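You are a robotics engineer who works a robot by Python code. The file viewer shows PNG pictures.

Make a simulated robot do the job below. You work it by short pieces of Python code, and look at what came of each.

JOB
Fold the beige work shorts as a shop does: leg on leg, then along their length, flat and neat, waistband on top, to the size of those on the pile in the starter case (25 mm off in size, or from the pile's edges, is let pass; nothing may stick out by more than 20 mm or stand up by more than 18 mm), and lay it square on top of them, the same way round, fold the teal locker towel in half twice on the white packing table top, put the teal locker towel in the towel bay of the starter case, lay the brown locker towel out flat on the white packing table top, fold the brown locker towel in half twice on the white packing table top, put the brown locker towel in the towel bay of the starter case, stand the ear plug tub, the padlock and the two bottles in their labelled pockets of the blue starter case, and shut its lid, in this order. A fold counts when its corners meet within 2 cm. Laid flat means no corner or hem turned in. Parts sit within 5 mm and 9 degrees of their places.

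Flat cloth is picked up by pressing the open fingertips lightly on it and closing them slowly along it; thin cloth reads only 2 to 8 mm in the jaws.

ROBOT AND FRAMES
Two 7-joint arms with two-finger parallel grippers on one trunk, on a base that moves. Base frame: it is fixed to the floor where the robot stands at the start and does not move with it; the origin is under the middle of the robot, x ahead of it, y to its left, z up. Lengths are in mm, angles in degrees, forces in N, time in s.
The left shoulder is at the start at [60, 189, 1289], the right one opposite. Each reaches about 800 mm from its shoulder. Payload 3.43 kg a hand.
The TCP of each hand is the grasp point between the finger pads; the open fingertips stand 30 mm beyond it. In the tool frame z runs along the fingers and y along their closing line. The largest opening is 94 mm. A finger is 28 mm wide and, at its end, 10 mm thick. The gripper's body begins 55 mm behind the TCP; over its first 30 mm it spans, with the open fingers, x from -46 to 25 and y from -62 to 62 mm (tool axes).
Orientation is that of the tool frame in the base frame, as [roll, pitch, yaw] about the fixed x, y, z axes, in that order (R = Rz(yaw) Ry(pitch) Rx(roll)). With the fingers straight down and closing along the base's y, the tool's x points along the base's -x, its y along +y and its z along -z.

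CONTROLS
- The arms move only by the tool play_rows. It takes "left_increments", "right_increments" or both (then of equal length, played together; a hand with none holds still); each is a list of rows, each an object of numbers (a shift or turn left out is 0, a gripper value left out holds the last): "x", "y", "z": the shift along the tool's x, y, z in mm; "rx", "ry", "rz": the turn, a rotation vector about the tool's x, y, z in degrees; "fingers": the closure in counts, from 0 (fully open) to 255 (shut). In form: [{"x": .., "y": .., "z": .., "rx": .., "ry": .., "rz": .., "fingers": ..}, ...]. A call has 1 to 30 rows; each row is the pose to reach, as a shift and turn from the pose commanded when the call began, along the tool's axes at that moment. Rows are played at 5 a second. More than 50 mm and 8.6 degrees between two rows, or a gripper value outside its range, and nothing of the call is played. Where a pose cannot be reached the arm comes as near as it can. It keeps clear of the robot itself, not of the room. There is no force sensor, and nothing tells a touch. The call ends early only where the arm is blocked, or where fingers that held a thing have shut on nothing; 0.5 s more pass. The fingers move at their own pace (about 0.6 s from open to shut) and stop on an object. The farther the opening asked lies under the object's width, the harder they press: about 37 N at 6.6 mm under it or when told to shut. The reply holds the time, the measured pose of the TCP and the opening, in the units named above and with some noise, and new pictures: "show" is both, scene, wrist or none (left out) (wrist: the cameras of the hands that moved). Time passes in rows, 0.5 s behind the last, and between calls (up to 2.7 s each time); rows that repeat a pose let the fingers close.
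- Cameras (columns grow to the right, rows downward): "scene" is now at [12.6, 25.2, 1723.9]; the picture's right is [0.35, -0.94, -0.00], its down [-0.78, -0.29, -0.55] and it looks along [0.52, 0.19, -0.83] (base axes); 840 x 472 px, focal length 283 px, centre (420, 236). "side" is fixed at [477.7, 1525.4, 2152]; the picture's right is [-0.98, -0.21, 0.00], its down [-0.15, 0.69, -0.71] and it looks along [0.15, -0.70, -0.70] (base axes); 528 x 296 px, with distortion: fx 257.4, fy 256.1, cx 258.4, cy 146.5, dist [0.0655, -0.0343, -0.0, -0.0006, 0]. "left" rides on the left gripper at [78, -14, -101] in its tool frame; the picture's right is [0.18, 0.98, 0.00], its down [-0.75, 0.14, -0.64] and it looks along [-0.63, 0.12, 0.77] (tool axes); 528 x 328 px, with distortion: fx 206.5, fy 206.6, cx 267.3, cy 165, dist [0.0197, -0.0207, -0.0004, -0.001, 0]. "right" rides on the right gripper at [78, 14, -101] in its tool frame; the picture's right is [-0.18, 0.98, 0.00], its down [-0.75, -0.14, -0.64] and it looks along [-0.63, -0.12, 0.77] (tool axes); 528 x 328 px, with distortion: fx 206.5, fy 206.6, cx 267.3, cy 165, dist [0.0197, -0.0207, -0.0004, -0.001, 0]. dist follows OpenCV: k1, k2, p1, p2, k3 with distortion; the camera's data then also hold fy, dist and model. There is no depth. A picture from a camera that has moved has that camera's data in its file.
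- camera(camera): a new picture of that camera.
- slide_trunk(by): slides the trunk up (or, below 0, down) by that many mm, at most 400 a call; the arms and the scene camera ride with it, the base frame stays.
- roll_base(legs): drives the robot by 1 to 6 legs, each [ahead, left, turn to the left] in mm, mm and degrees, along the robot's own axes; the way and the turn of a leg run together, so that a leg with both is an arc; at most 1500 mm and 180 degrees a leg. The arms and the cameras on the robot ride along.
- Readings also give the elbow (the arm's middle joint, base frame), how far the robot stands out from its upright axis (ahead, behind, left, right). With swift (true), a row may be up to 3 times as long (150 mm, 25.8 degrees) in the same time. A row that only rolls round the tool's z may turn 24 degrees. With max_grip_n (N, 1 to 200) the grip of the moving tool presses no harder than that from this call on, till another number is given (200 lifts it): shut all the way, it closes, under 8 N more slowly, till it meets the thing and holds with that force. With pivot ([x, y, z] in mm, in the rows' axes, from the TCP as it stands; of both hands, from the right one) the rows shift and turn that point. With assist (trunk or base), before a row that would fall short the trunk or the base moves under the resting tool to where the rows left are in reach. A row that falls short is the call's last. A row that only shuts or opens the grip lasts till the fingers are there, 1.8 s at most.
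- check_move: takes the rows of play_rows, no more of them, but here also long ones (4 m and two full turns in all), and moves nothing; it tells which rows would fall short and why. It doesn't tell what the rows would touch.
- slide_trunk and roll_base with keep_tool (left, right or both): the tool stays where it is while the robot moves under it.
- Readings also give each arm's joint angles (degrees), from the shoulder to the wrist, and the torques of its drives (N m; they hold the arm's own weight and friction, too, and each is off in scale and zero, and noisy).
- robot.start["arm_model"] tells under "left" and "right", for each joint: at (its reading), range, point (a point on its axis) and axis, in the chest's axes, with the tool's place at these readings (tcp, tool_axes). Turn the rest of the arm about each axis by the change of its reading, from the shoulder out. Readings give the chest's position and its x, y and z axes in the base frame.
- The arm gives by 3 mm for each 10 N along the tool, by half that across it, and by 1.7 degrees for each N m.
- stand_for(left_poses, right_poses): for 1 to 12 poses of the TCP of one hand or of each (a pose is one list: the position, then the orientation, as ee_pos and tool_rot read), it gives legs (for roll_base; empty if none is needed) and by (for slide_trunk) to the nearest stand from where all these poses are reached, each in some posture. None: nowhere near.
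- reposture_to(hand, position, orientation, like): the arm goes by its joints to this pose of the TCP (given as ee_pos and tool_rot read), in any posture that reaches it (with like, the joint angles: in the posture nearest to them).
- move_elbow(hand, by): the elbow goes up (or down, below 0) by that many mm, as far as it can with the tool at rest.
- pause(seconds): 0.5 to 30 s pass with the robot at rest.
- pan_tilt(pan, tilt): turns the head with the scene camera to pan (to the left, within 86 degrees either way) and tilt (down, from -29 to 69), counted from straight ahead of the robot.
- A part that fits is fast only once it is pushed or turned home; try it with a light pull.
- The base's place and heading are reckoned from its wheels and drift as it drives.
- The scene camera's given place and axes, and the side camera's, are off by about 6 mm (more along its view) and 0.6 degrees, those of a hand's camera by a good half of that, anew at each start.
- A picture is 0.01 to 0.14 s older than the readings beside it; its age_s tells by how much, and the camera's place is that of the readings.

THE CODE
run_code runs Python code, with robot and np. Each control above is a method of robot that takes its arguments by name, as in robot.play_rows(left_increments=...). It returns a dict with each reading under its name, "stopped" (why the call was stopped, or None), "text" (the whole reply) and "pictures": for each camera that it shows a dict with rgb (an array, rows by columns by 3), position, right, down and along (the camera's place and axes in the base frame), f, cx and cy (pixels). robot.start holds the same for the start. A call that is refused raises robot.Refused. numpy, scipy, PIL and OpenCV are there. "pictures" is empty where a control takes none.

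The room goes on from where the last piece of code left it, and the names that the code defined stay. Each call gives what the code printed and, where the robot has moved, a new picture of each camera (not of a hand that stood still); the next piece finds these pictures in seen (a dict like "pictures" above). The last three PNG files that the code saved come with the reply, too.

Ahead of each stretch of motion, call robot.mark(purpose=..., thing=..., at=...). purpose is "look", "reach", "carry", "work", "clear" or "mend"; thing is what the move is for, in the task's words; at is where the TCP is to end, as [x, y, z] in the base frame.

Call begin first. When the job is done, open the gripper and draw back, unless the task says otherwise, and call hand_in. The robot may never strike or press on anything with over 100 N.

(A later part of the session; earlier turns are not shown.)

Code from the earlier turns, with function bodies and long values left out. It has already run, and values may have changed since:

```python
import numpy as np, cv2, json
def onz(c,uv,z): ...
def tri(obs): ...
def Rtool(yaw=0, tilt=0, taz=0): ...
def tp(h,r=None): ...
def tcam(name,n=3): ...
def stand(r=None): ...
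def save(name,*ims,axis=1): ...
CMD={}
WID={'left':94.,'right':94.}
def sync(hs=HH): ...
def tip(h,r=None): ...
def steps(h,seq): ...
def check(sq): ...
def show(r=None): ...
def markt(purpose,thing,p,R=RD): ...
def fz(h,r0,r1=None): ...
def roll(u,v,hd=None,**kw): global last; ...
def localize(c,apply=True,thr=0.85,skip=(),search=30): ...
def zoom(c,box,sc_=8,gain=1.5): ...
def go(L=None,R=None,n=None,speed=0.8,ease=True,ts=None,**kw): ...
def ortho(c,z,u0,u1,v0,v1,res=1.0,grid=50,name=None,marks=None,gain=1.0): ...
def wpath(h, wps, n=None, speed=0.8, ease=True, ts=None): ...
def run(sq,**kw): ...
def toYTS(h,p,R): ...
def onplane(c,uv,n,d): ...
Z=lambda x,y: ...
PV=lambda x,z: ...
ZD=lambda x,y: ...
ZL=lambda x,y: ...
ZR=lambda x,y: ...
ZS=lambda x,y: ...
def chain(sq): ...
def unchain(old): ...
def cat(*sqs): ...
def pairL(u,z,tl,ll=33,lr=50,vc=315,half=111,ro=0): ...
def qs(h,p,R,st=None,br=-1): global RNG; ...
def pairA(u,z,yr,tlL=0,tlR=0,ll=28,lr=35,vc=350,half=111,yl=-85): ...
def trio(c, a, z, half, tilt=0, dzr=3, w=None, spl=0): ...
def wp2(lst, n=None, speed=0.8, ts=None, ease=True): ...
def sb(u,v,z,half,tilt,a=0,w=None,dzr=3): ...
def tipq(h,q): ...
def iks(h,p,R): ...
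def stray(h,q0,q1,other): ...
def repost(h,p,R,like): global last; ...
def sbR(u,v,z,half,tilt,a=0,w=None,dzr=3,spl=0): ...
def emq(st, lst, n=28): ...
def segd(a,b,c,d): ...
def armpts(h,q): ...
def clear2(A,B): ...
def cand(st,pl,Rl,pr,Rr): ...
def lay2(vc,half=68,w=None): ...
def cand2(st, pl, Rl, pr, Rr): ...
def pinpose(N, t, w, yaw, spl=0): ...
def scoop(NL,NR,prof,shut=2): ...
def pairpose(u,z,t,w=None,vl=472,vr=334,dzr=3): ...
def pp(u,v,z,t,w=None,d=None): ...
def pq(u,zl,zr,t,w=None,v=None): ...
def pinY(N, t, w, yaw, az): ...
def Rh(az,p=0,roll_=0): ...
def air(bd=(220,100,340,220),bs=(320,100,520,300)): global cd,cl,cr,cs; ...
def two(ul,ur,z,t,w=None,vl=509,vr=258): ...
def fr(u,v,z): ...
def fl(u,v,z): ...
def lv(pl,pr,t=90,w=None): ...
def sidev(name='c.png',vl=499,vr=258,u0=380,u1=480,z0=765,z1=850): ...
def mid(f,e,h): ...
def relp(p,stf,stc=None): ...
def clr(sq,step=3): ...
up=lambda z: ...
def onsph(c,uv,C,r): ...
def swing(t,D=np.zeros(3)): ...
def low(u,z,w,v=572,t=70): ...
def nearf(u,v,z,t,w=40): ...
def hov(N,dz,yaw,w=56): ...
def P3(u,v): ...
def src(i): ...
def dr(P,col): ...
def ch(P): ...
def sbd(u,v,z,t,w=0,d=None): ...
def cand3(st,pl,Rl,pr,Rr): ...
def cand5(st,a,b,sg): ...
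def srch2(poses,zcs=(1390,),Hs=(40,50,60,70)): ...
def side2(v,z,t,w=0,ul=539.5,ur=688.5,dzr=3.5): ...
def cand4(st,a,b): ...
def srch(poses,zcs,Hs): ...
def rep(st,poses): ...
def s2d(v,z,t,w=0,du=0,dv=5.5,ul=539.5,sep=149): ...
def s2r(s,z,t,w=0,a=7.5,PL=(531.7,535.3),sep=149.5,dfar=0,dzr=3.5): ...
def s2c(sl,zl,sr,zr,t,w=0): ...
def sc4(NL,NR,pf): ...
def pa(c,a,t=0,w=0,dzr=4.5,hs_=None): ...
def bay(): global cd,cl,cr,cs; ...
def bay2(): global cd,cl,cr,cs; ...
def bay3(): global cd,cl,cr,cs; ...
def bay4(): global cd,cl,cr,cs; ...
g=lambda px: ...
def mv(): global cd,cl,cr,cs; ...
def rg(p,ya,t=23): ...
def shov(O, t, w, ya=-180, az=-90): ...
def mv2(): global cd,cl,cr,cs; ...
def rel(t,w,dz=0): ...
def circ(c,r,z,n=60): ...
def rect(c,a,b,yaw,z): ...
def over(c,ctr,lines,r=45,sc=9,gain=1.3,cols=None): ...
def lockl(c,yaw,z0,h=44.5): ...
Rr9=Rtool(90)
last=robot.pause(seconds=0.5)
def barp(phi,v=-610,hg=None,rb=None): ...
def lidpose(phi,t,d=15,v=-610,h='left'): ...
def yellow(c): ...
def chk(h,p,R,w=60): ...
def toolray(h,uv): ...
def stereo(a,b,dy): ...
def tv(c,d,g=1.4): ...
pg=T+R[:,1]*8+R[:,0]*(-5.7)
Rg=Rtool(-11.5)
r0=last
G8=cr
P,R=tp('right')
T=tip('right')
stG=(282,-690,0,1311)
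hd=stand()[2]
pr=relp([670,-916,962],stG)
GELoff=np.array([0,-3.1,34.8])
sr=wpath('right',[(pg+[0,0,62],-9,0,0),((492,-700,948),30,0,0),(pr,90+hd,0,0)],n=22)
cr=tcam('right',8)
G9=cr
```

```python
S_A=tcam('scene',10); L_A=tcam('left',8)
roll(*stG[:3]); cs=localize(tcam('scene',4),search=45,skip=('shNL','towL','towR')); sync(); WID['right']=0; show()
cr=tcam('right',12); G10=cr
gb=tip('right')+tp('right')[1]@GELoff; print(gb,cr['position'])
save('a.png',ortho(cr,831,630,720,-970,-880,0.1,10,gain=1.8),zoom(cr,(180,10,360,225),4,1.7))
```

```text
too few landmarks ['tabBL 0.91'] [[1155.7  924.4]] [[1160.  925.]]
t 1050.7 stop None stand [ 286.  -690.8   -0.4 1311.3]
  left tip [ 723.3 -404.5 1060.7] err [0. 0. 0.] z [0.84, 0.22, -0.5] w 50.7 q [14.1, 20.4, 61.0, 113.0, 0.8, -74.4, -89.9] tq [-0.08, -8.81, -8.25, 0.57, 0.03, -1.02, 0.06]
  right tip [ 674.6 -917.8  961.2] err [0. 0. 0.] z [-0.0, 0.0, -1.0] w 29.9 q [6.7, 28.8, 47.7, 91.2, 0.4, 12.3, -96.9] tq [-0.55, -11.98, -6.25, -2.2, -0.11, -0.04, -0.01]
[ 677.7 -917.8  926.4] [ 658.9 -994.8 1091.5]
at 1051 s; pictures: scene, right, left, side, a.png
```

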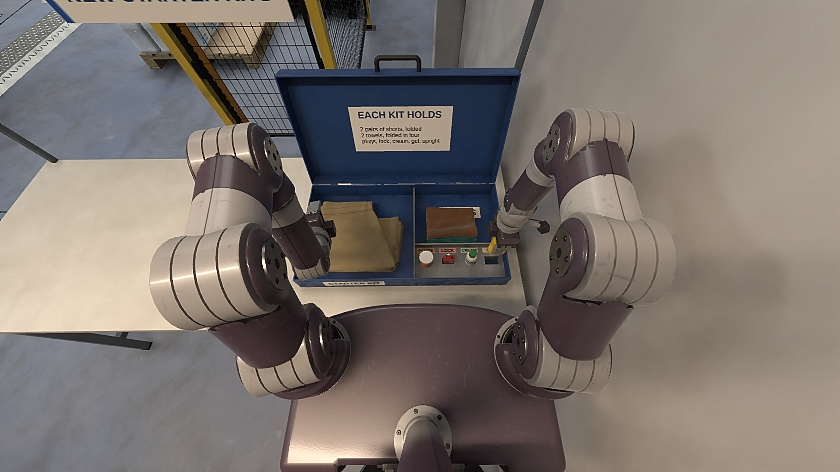

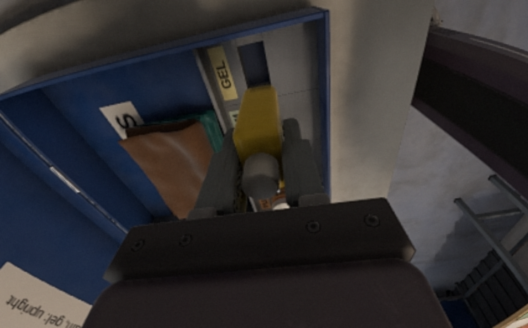

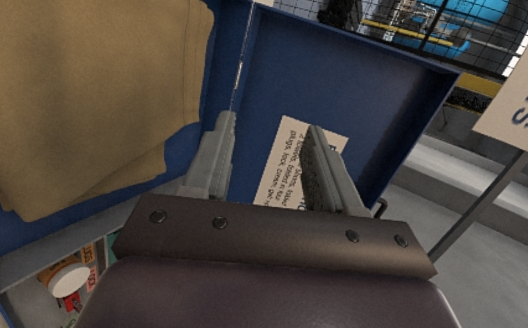

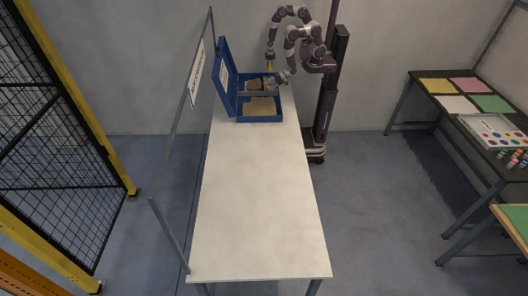

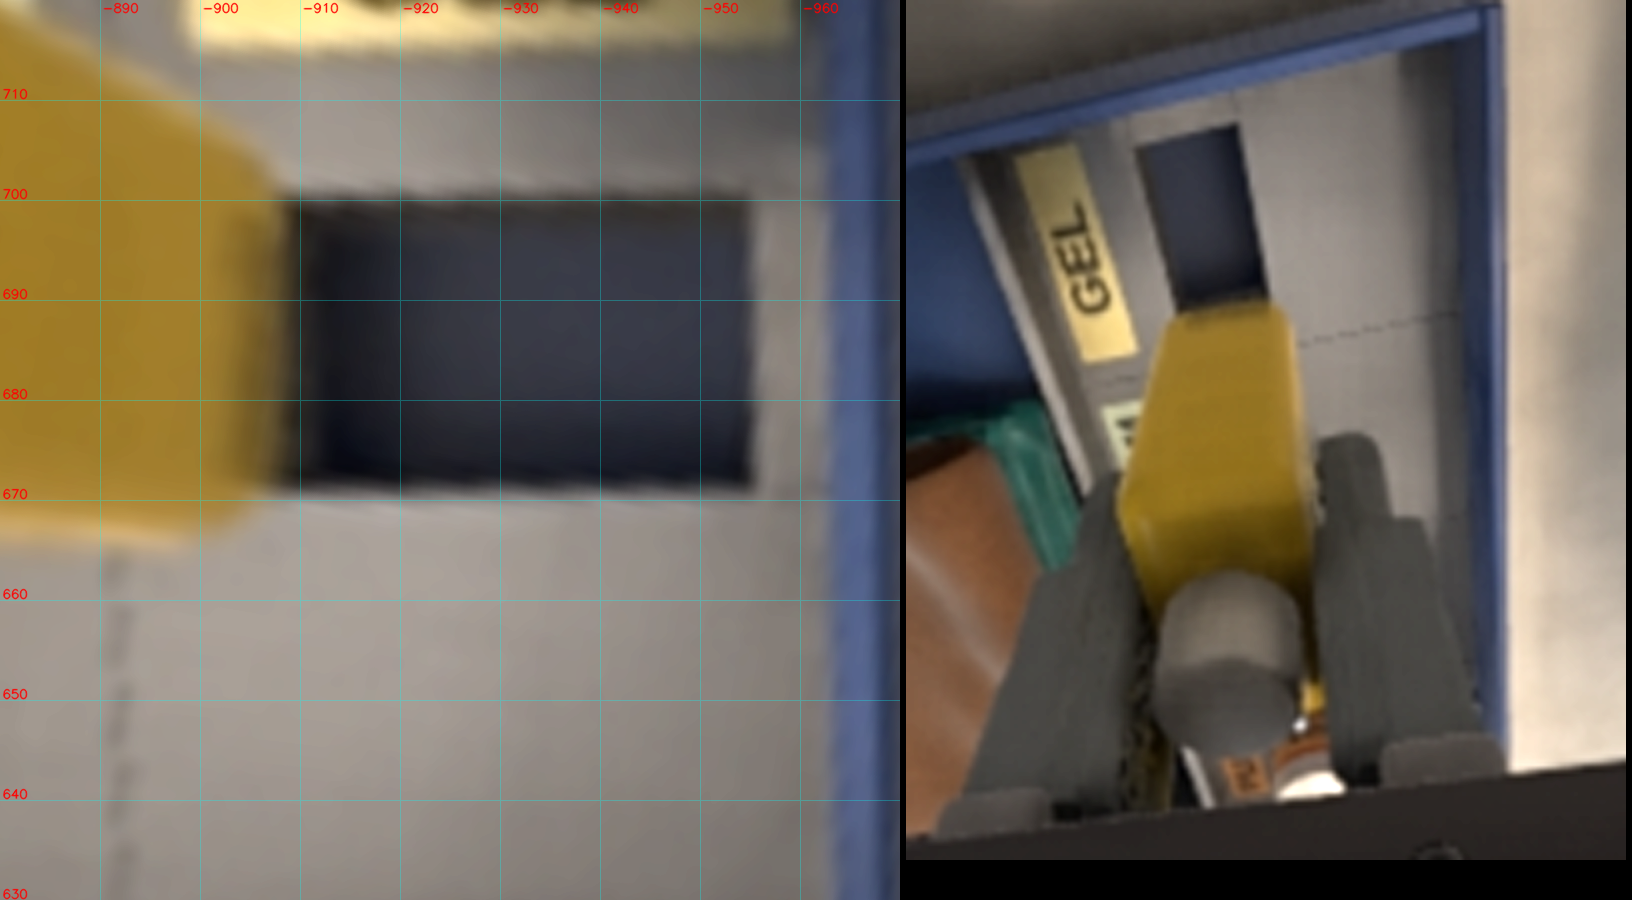

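```python
pk=np.array([685.8,-929.5,831.]); pH=pk+[0,0,8]-Rr9@GELoff; print(pH)
markt('carry','gel bottle',pH-[0,0,35],Rr9)
go(None,[(pH+[0,0,35],Rr9,0),(pH,Rr9,0)],n=7); show()
cr=tcam('right',14); G11=cr; gb=tip('right')+tp('right')[1]@GELoff; print(gb,cr['position'])
save('a.png',ortho(cr,831,655,725,-970,-900,0.08,5,gain=2),ortho(cr,gb[2],655,725,-970,-900,0.08,5,gain=2))
save('b.png',over(cr,[686,-935,840],[rect(pk,29.5,51.5,0,831),rect(gb,26.3,48,0,gb[2]),rect(gb,26.3,48,0,831)],r=50,sc=9,gain=1.9),over(cr,[686,-935,840],[],r=50,sc=9,gain=1.9))
```

```text
[ 682.7 -929.5  873.8]
t 1052.5 stop None stand [ 285.9 -690.9   -0.4 1311.3]
  left tip [ 723.1 -404.6 1060.8] err [-0.1 -0.1  0.1] z [0.84, 0.22, -0.5] w 50.7 q [14.1, 20.4, 61.0, 112.9, 0.8, -74.4, -89.9] tq [-0.88, -8.63, -8.16, 0.3, 0.03, -0.93, -0.06]
  right tip [ 682.3 -929.6  873.3] err [-0.4 -0.1 -0.5] z [0.0, 0.0, -1.0] w 29.9 q [8.6, 46.4, 48.4, 77.9, 1.4, 7.0, -100.3] tq [-0.72, -12.35, -5.93, -2.3, -0.11, 0.0, 0.0]
[ 685.4 -929.5  838.5] [  666.6 -1007.2  1003.5]
at 1052 s; pictures: scene, right, side, a.png, b.png
```

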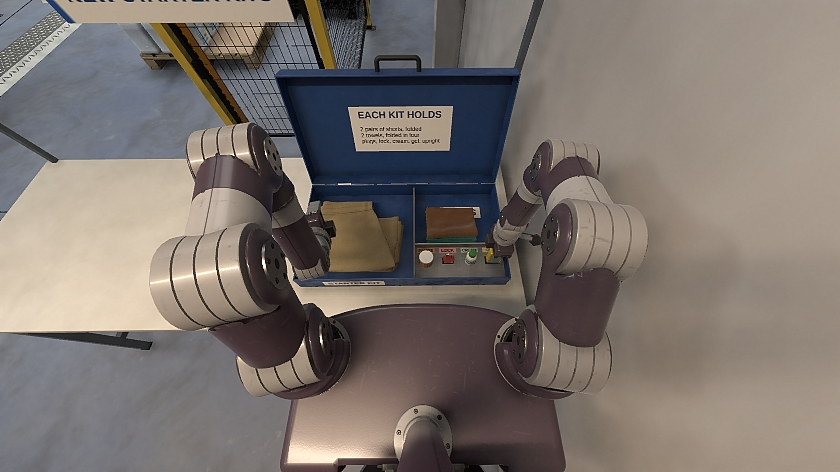

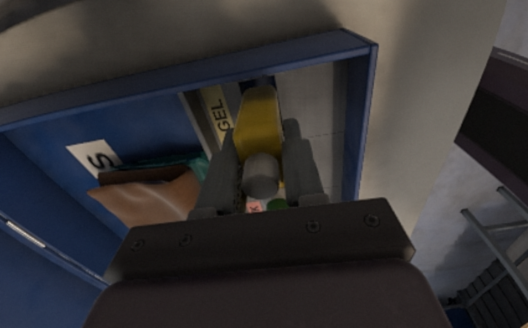

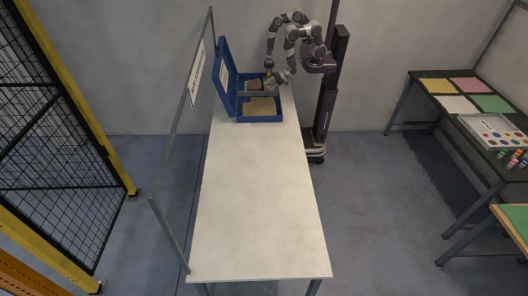

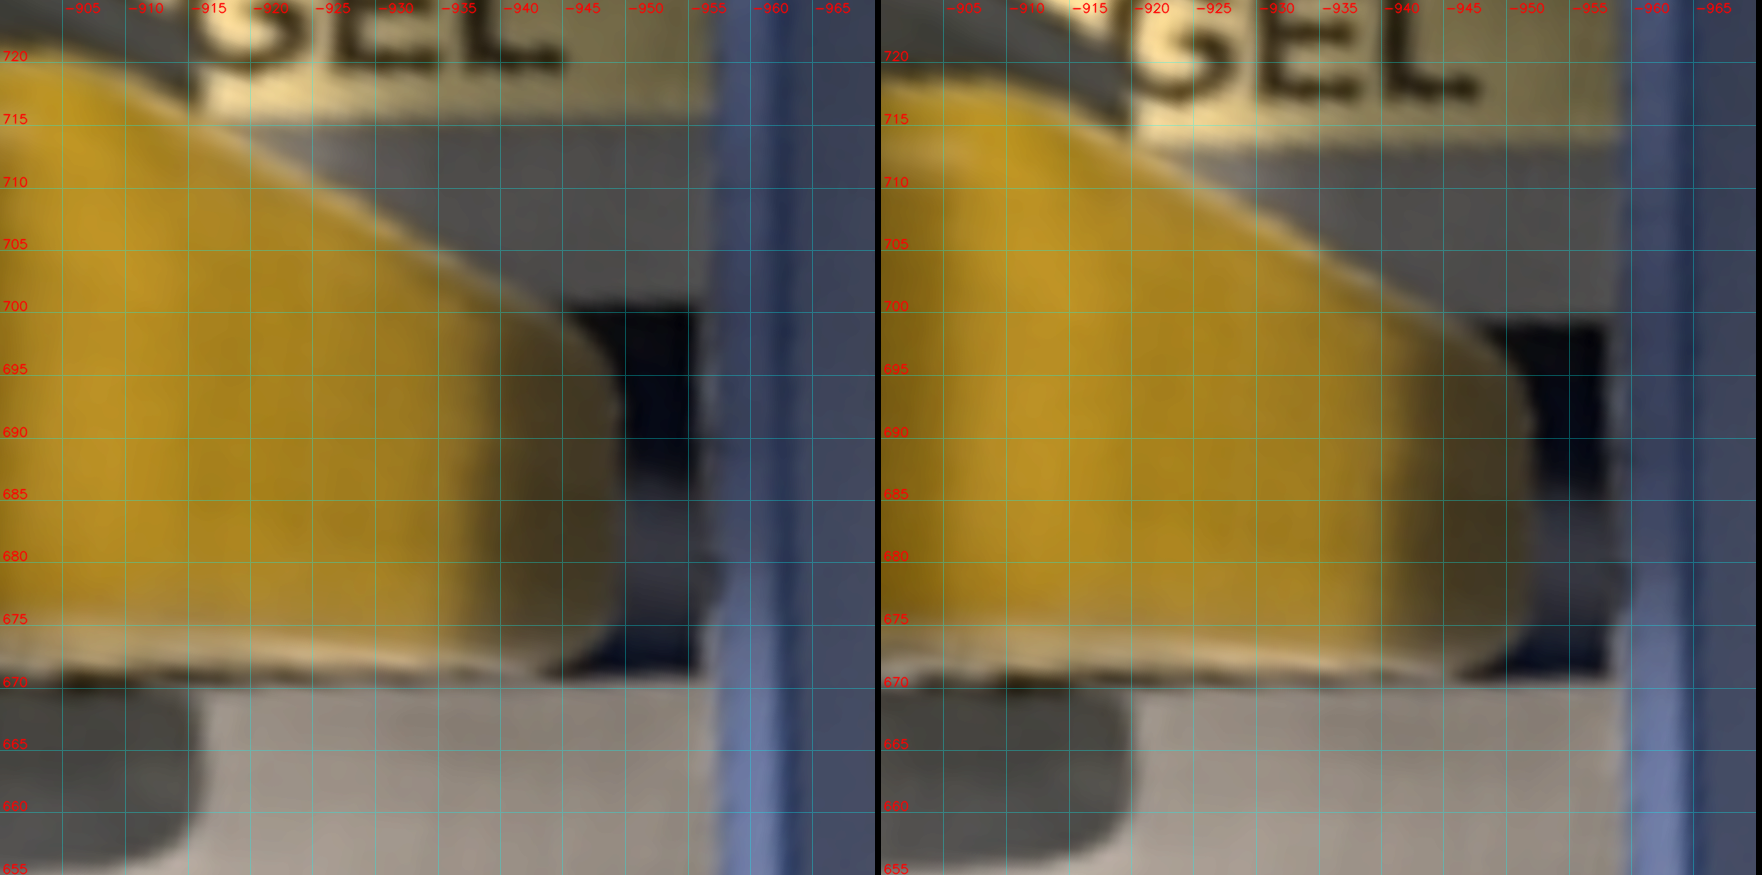

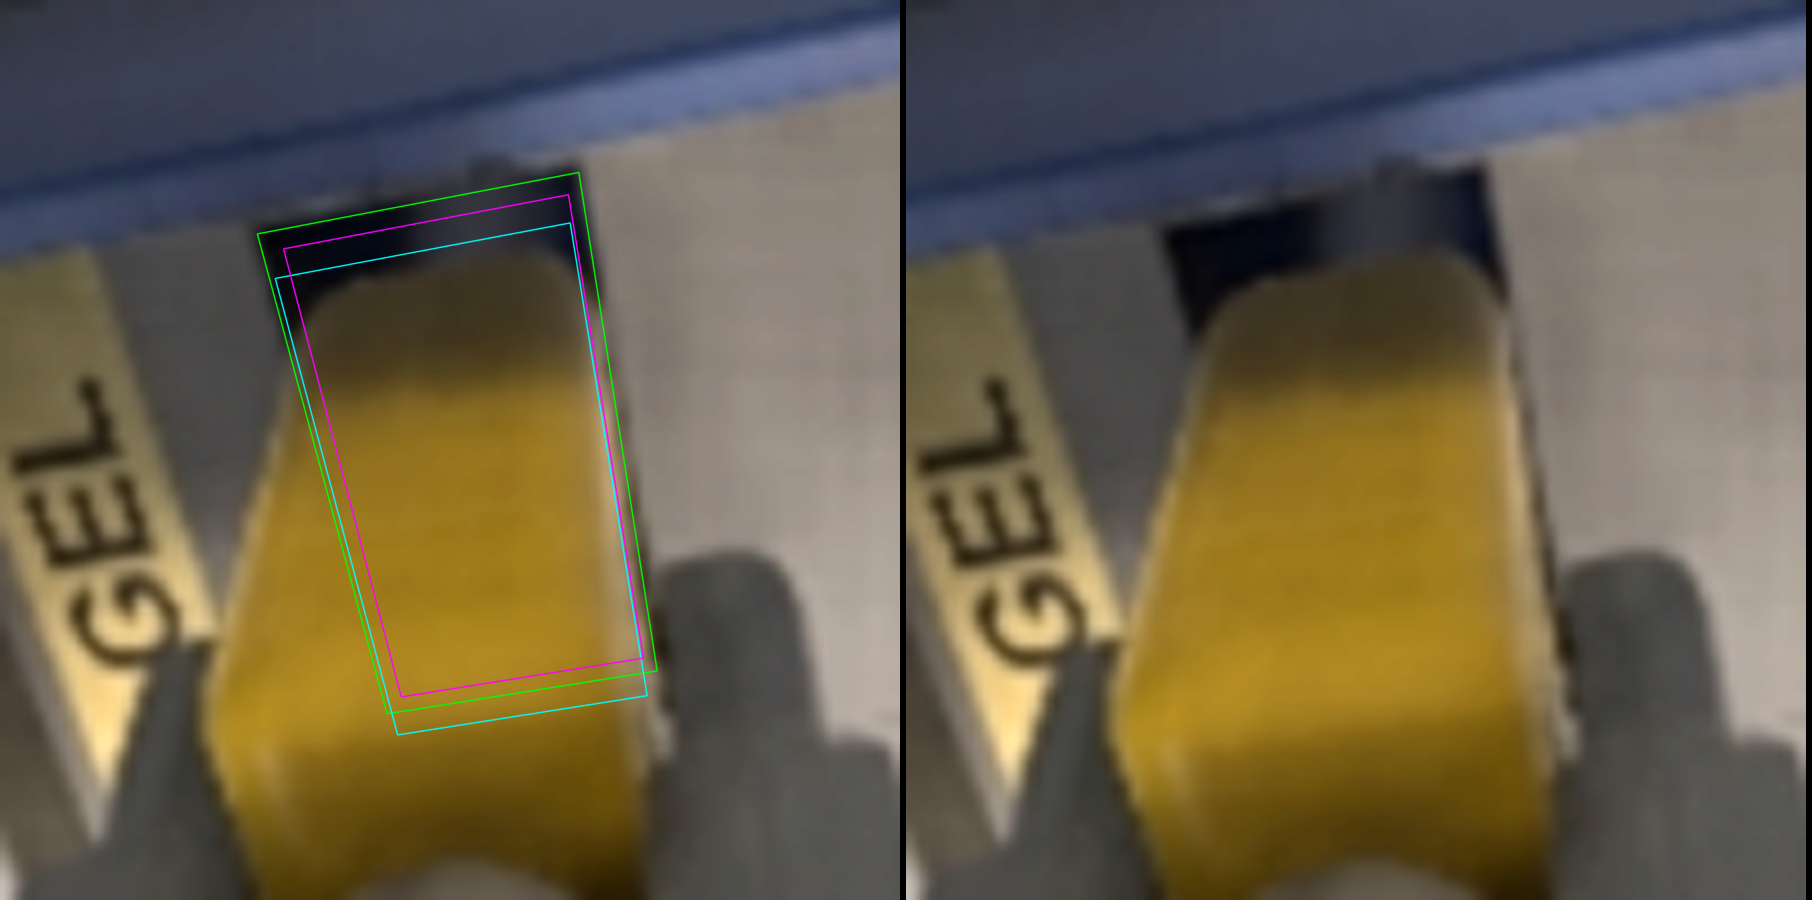

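```python
r0=last; q=np.array([683.3,-929.9,0])
run({'right':[(q+[0,0,z],Rr9,0) for z in(871,867,863,859)]}); e=tip('right')-CMD['right'][0]; print(fz('right',r0),e)
if e[2]<0.7:
    go(None,[(q+[0,0,845],Rr9,0)],n=4); r1=last; e=tip('right')-CMD['right'][0]; print(fz('right',r0),e)
    if e[2]<0.7:
        for z in(842,839.5,837.3,835.3):
            run({'right':[(q+[0,0,z],Rr9,0)]}); f,_=fz('right',r1); e=tip('right')[2]-z; print(z,f,e)
            if e>0.6: break
show(); cr=tcam('right',8); save('a.png',zoom(cr,(180,30,360,225),4,1.9))
```

```text
(np.float64(-0.788424530256907), [-0.59, -0.64, 0.21, 0.56, 0.0, 0.0, 0.0]) [ 0.1  0.2 -0.2]
(np.float64(-1.8805179338994373), [-0.26, -0.92, -0.08, 0.25, -0.01, 0.0, 0.05]) [ 0.1  0.3 -0.4]
842 0.20570170994618683 -0.2999086148671495
839.5 1.6781484931648851 0.20009138513285052
837.3 3.483993852510706 1.000228462589007
t 1056.2 stop None stand [ 285.9 -690.9   -0.4 1311.4]
  left tip [ 723.1 -404.4 1060.8] err [-0.2  0.   0.1] z [0.84, 0.22, -0.5] w 50.7 q [14.1, 20.4, 61.0, 112.9, 0.8, -74.4, -89.9] tq [-0.69, -8.03, -8.32, 0.11, 0.07, -0.94, 0.05]
  right tip [ 683.1 -929.5  838.3] err [-0.2  0.4  1. ] z [0.0, 0.0, -1.0] w 29.9 q [8.5, 53.8, 47.8, 72.4, 1.2, 5.8, -100.0] tq [-1.07, -11.95, -5.36, -2.22, -0.05, -0.03, -0.12]
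at 1056 s; pictures: scene, right, side, a.png
```

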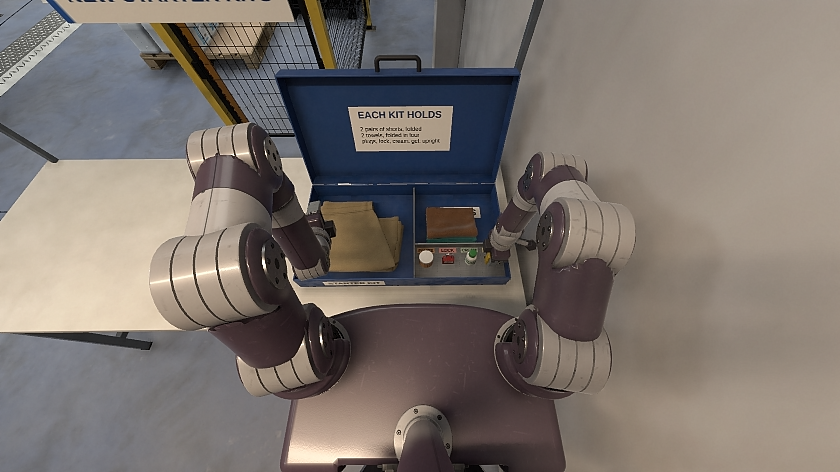

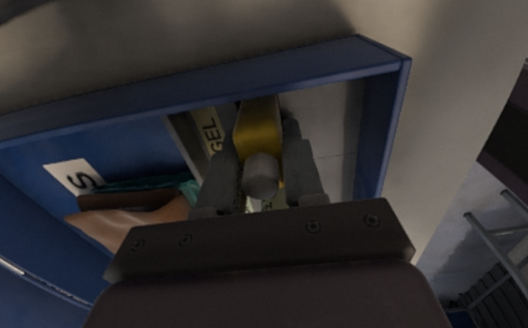

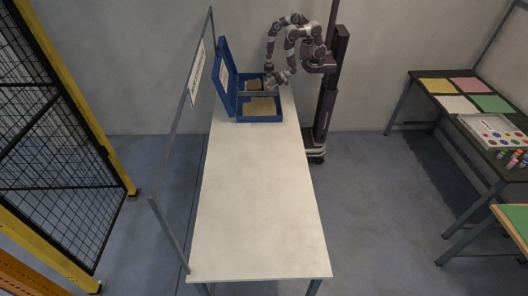

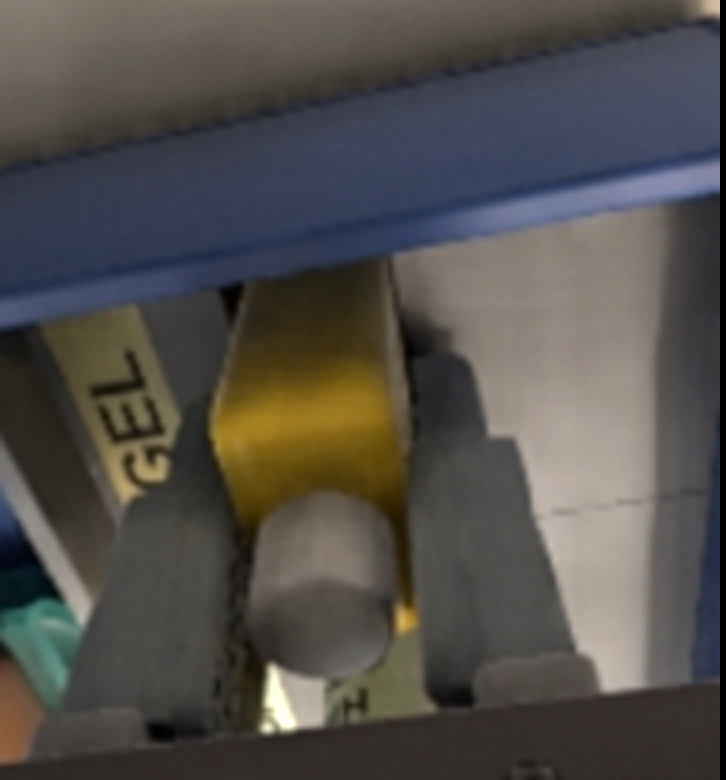

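```python
L_B=tcam('left',12); S_B=tcam('scene',12); R_B=tcam('right',12)
print(L_B['position'],S_B['position'],G10['position'])
save('a.png',zoom(L_B,(200,0,480,260),5,1.7))
save('b.png',zoom(S_B,(260,40,540,300),5,1.4))
save('c.png',zoom(G10,(0,80,160,280),5,2),zoom(G11,(0,140,160,320),5,2))
```

```text
[ 585.1 -361.4 1114.2] [ 300.2 -687.3 1731.5] [ 658.9 -994.8 1091.5]
at 1056 s; pictures: a.png, b.png, c.png
```

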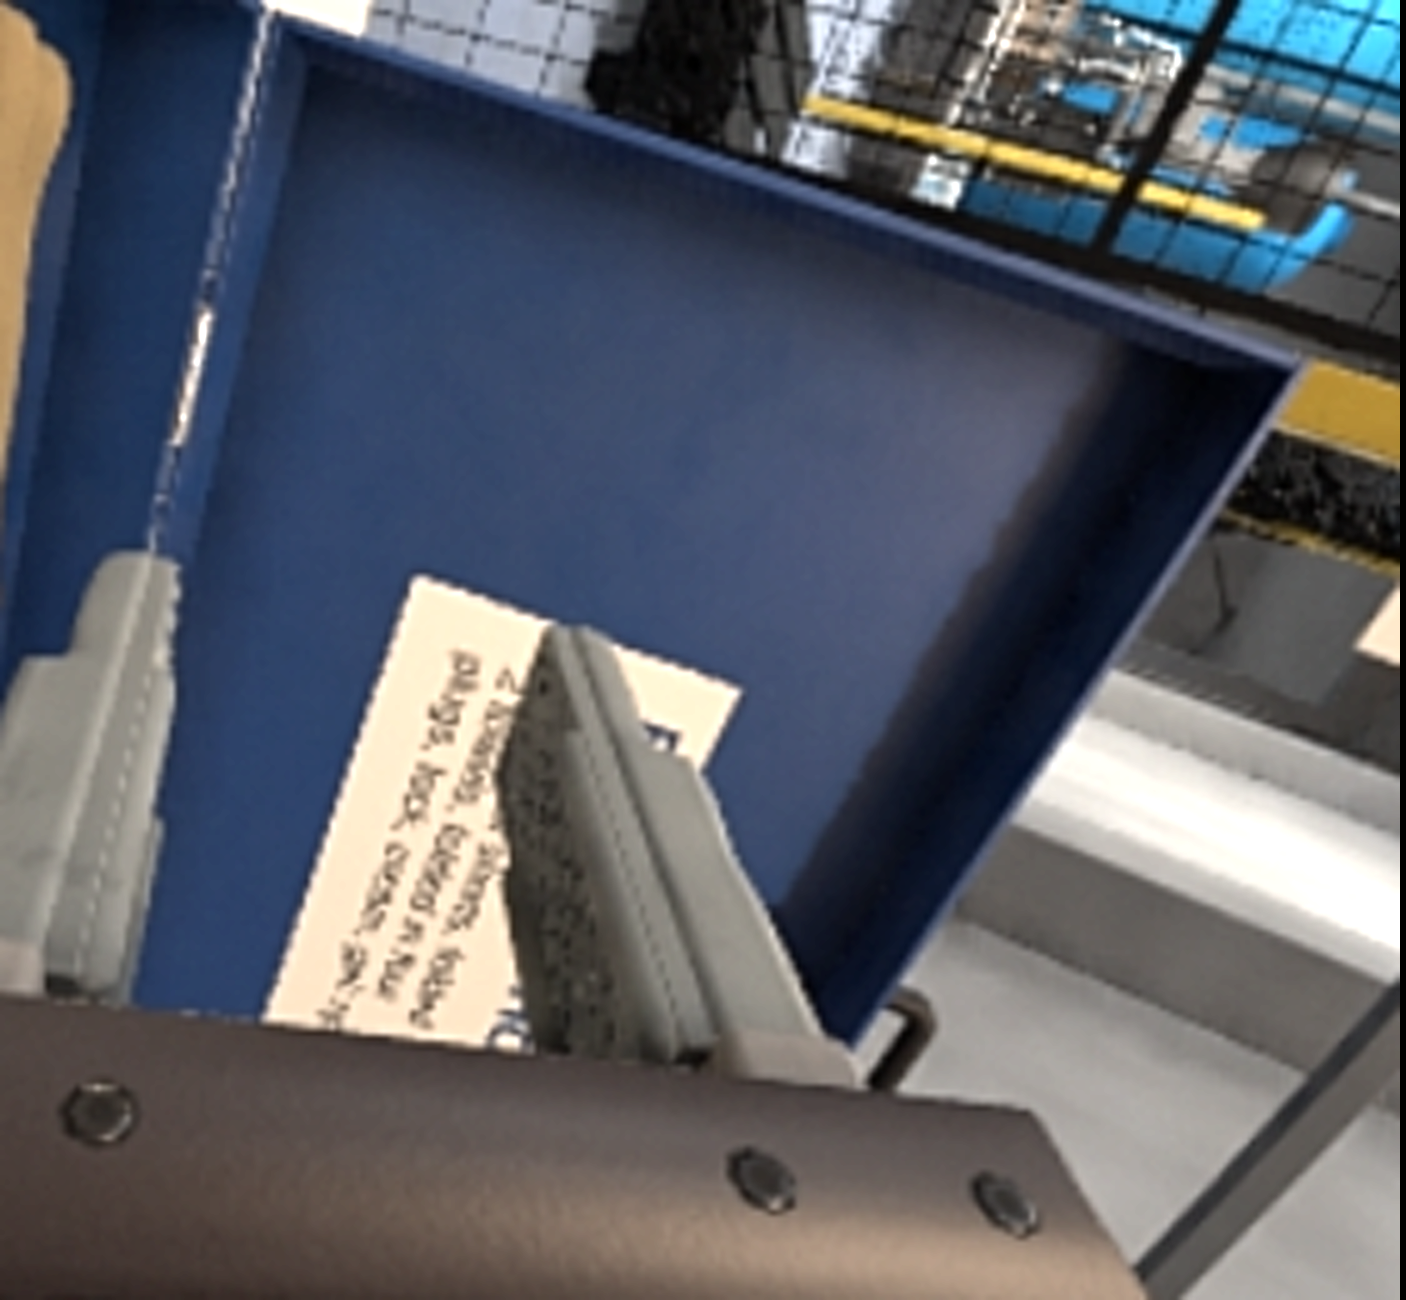

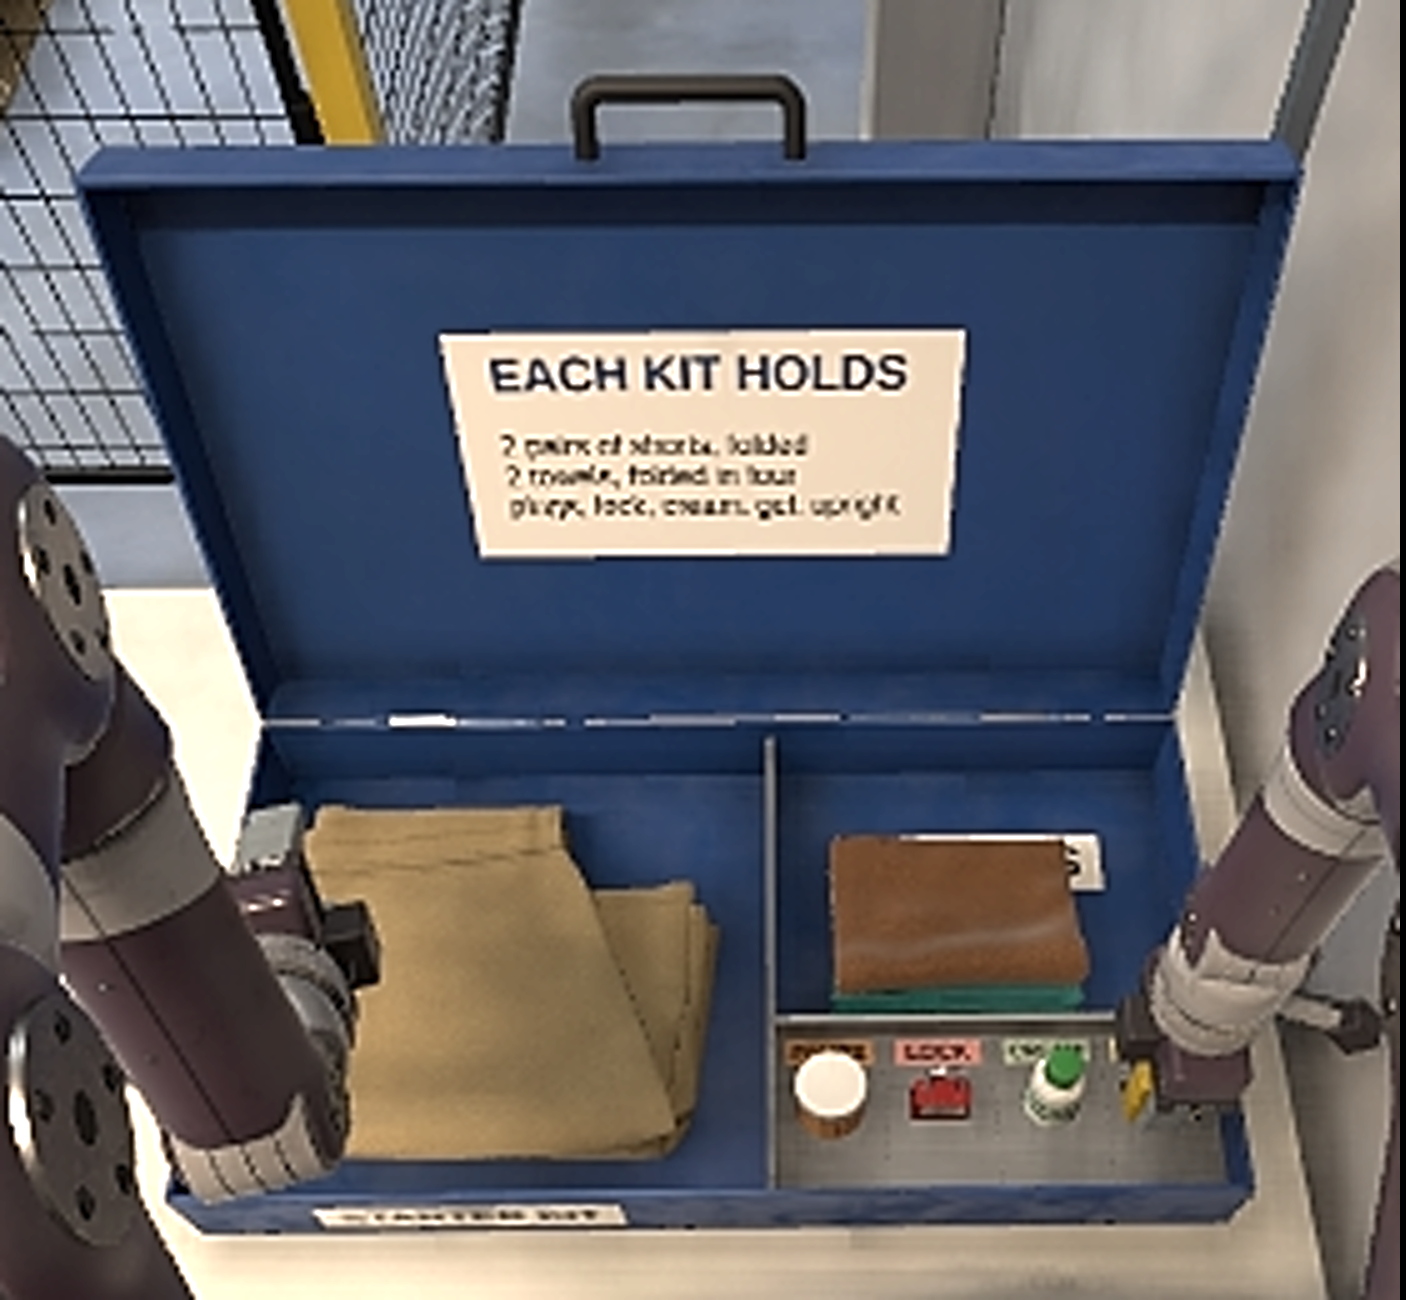

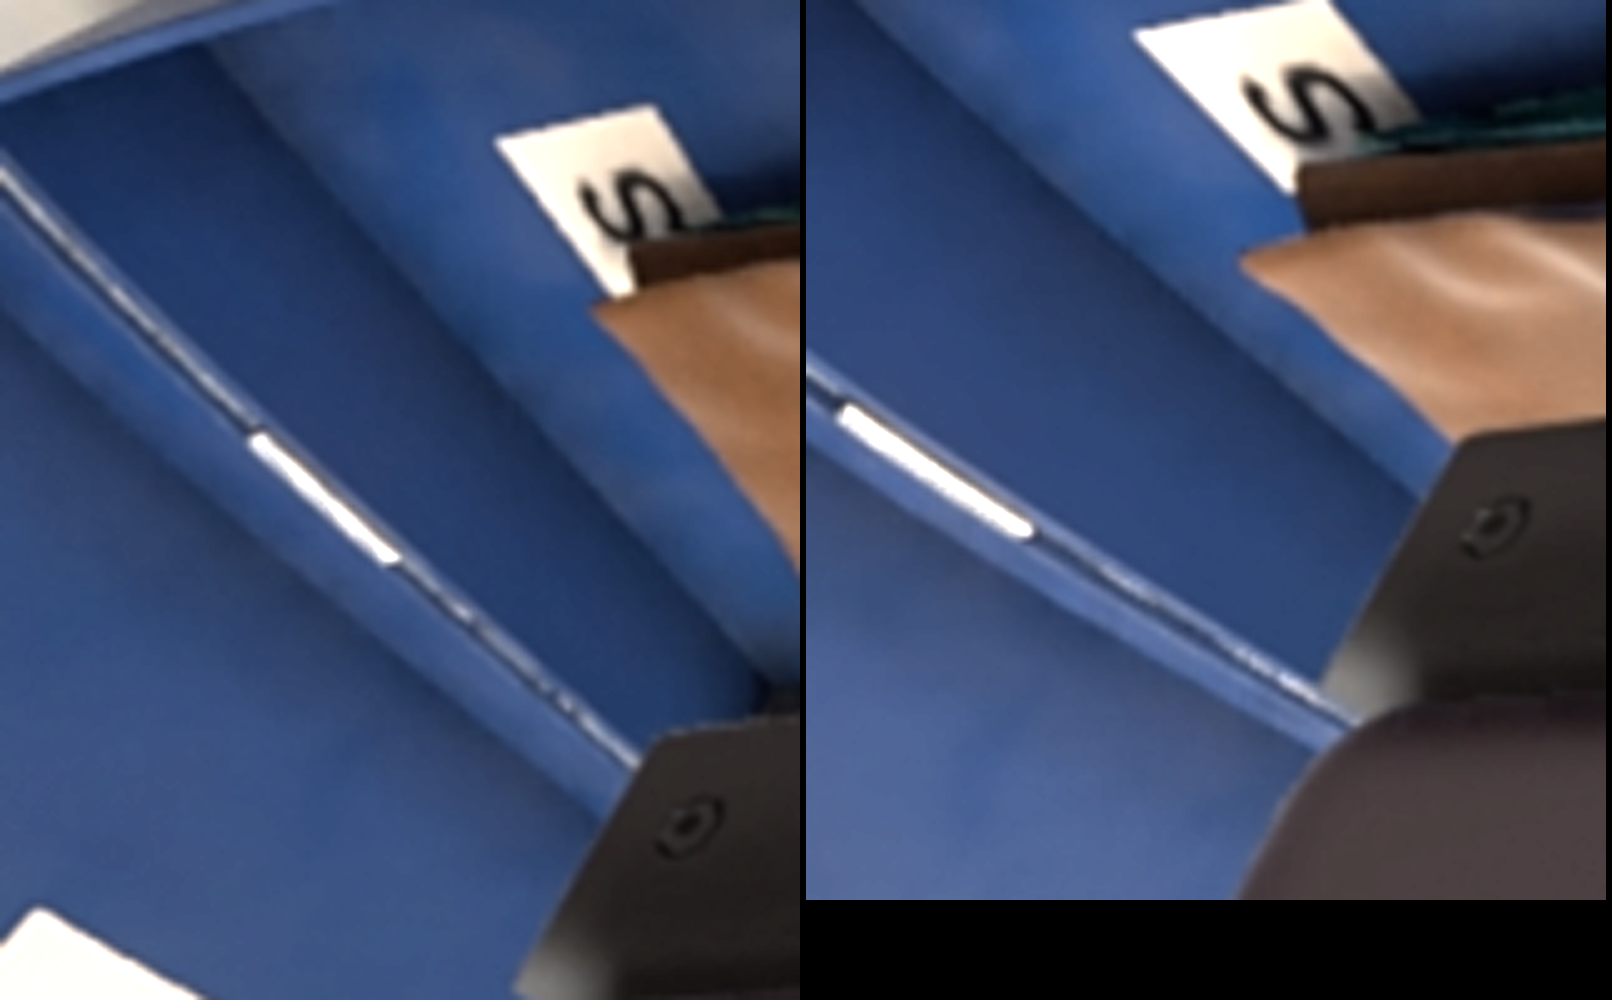

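```python
def Z(box,sc,x,y): return np.array([box[0]+(x+0.5)/sc-0.5,box[1]+(y+0.5)/sc-0.5])
l=lambda x,y:(L_B,Z((200,0),5,x,y)); s=lambda x,y:(S_B,Z((260,40),5,x,y)); g0=lambda x,y:(G10,Z((0,80),5,x,y)); g1=lambda x,y:(G11,Z((0,140),5,x-806,y))
for nm,o in[('knuckle L a',[l(207,310),s(390,721)]),('knuckle L b',[l(178,443),s(455,721)]),('lid rim corner L',[l(1300,358),s(78,183)]),('card BL',[l(418,575),s(480,557)]),('card TL',[l(741,690),s(440,335)]),
            ('handle corner',[l(925,1005),s(585,88)]),
            ('knuckle R a',[g0(255,437),g1(843,412),s(1047,717)]),('knuckle R a hand',[g0(255,437),g1(843,412)]),('knuckle R b hand',[g0(395,560),g1(1031,531)]),
            ('brown top corner',[g0(592,308),g1(1240,262)]),('brown low corner',[g0(632,245),g1(1297,168)])]:
    print(nm,*tri(o))
print('front rim',onz(S_B,Z((260,40),5,700,1190),876),onz(S_B,Z((260,40),5,700,719),876))
```

```text
knuckle L a [ 969.2 -377.7  871.9] [array([ 0.5, -0.3]), array([0.2, 0.2])]
knuckle L b [ 966.9 -427.9  874.3] [array([ 0.6, -0.3]), array([0.3, 0.3])]
lid rim corner L [1072.2 -277.9 1229.2] [array([-0.3,  0.2]), array([-0.2, -0. ])]
card BL [1046.5 -456.   963.5] [array([ 0.2, -0.1]), array([0.2, 0.1])]
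card TL [1090.7 -456.1 1114.9] [array([ 0.3, -0.1]), array([0.2, 0.1])]
handle corner [1113.8 -566.3 1257.9] [array([-0.2,  0.1]), array([-0.1, -0.1])]
knuckle R a [ 970.8 -875.3  880.6] [array([ 2.9, -1.7]), array([0.8, 1.6]), array([ 0.4, -0.8])]
knuckle R a hand [ 991.  -868.3  871.6] [array([-0.1, -0. ]), array([ 0.1, -0. ])]
knuckle R b hand [ 991.5 -815.7  870.1] [array([0.2, 0.1]), array([-0.3, -0.1])]
brown top corner [ 891.4 -877.4  849.3] [array([-0.1, -0. ]), array([0.1, 0. ])]
brown low corner [ 888.5 -883.5  826.1] [array([-0.3, -0.1]), array([0.3, 0.1])]
front rim [ 596.2 -623.9  876. ] [ 968.7 -612.   876. ]
at 1056 s; pictures: none, as the robot has not moved
```

```python
print(tri([g0(592,308),g1(1240,262),s(1064,840)]))
save('a.png',zoom(G10,(95,95,235,235),7,2.4),zoom(G11,(65,130,225,235),5.5,2.6))
save('b.png',zoom(R_B,(40,150,220,260),6,2.8),zoom(G9,(0,120,150,250),5,2.2))
save('c.png',zoom(S_B,(415,195,495,250),14,1.5),zoom(S_A,(420,150,485,192),12,1.5))
```

```text
(array([ 876.9, -883.5,  858.6]), [array([ 2.9, -1.7]), array([2.1, 1. ]), array([ 0.4, -1.3])])
at 1056 s; pictures: a.png, b.png, c.png
```

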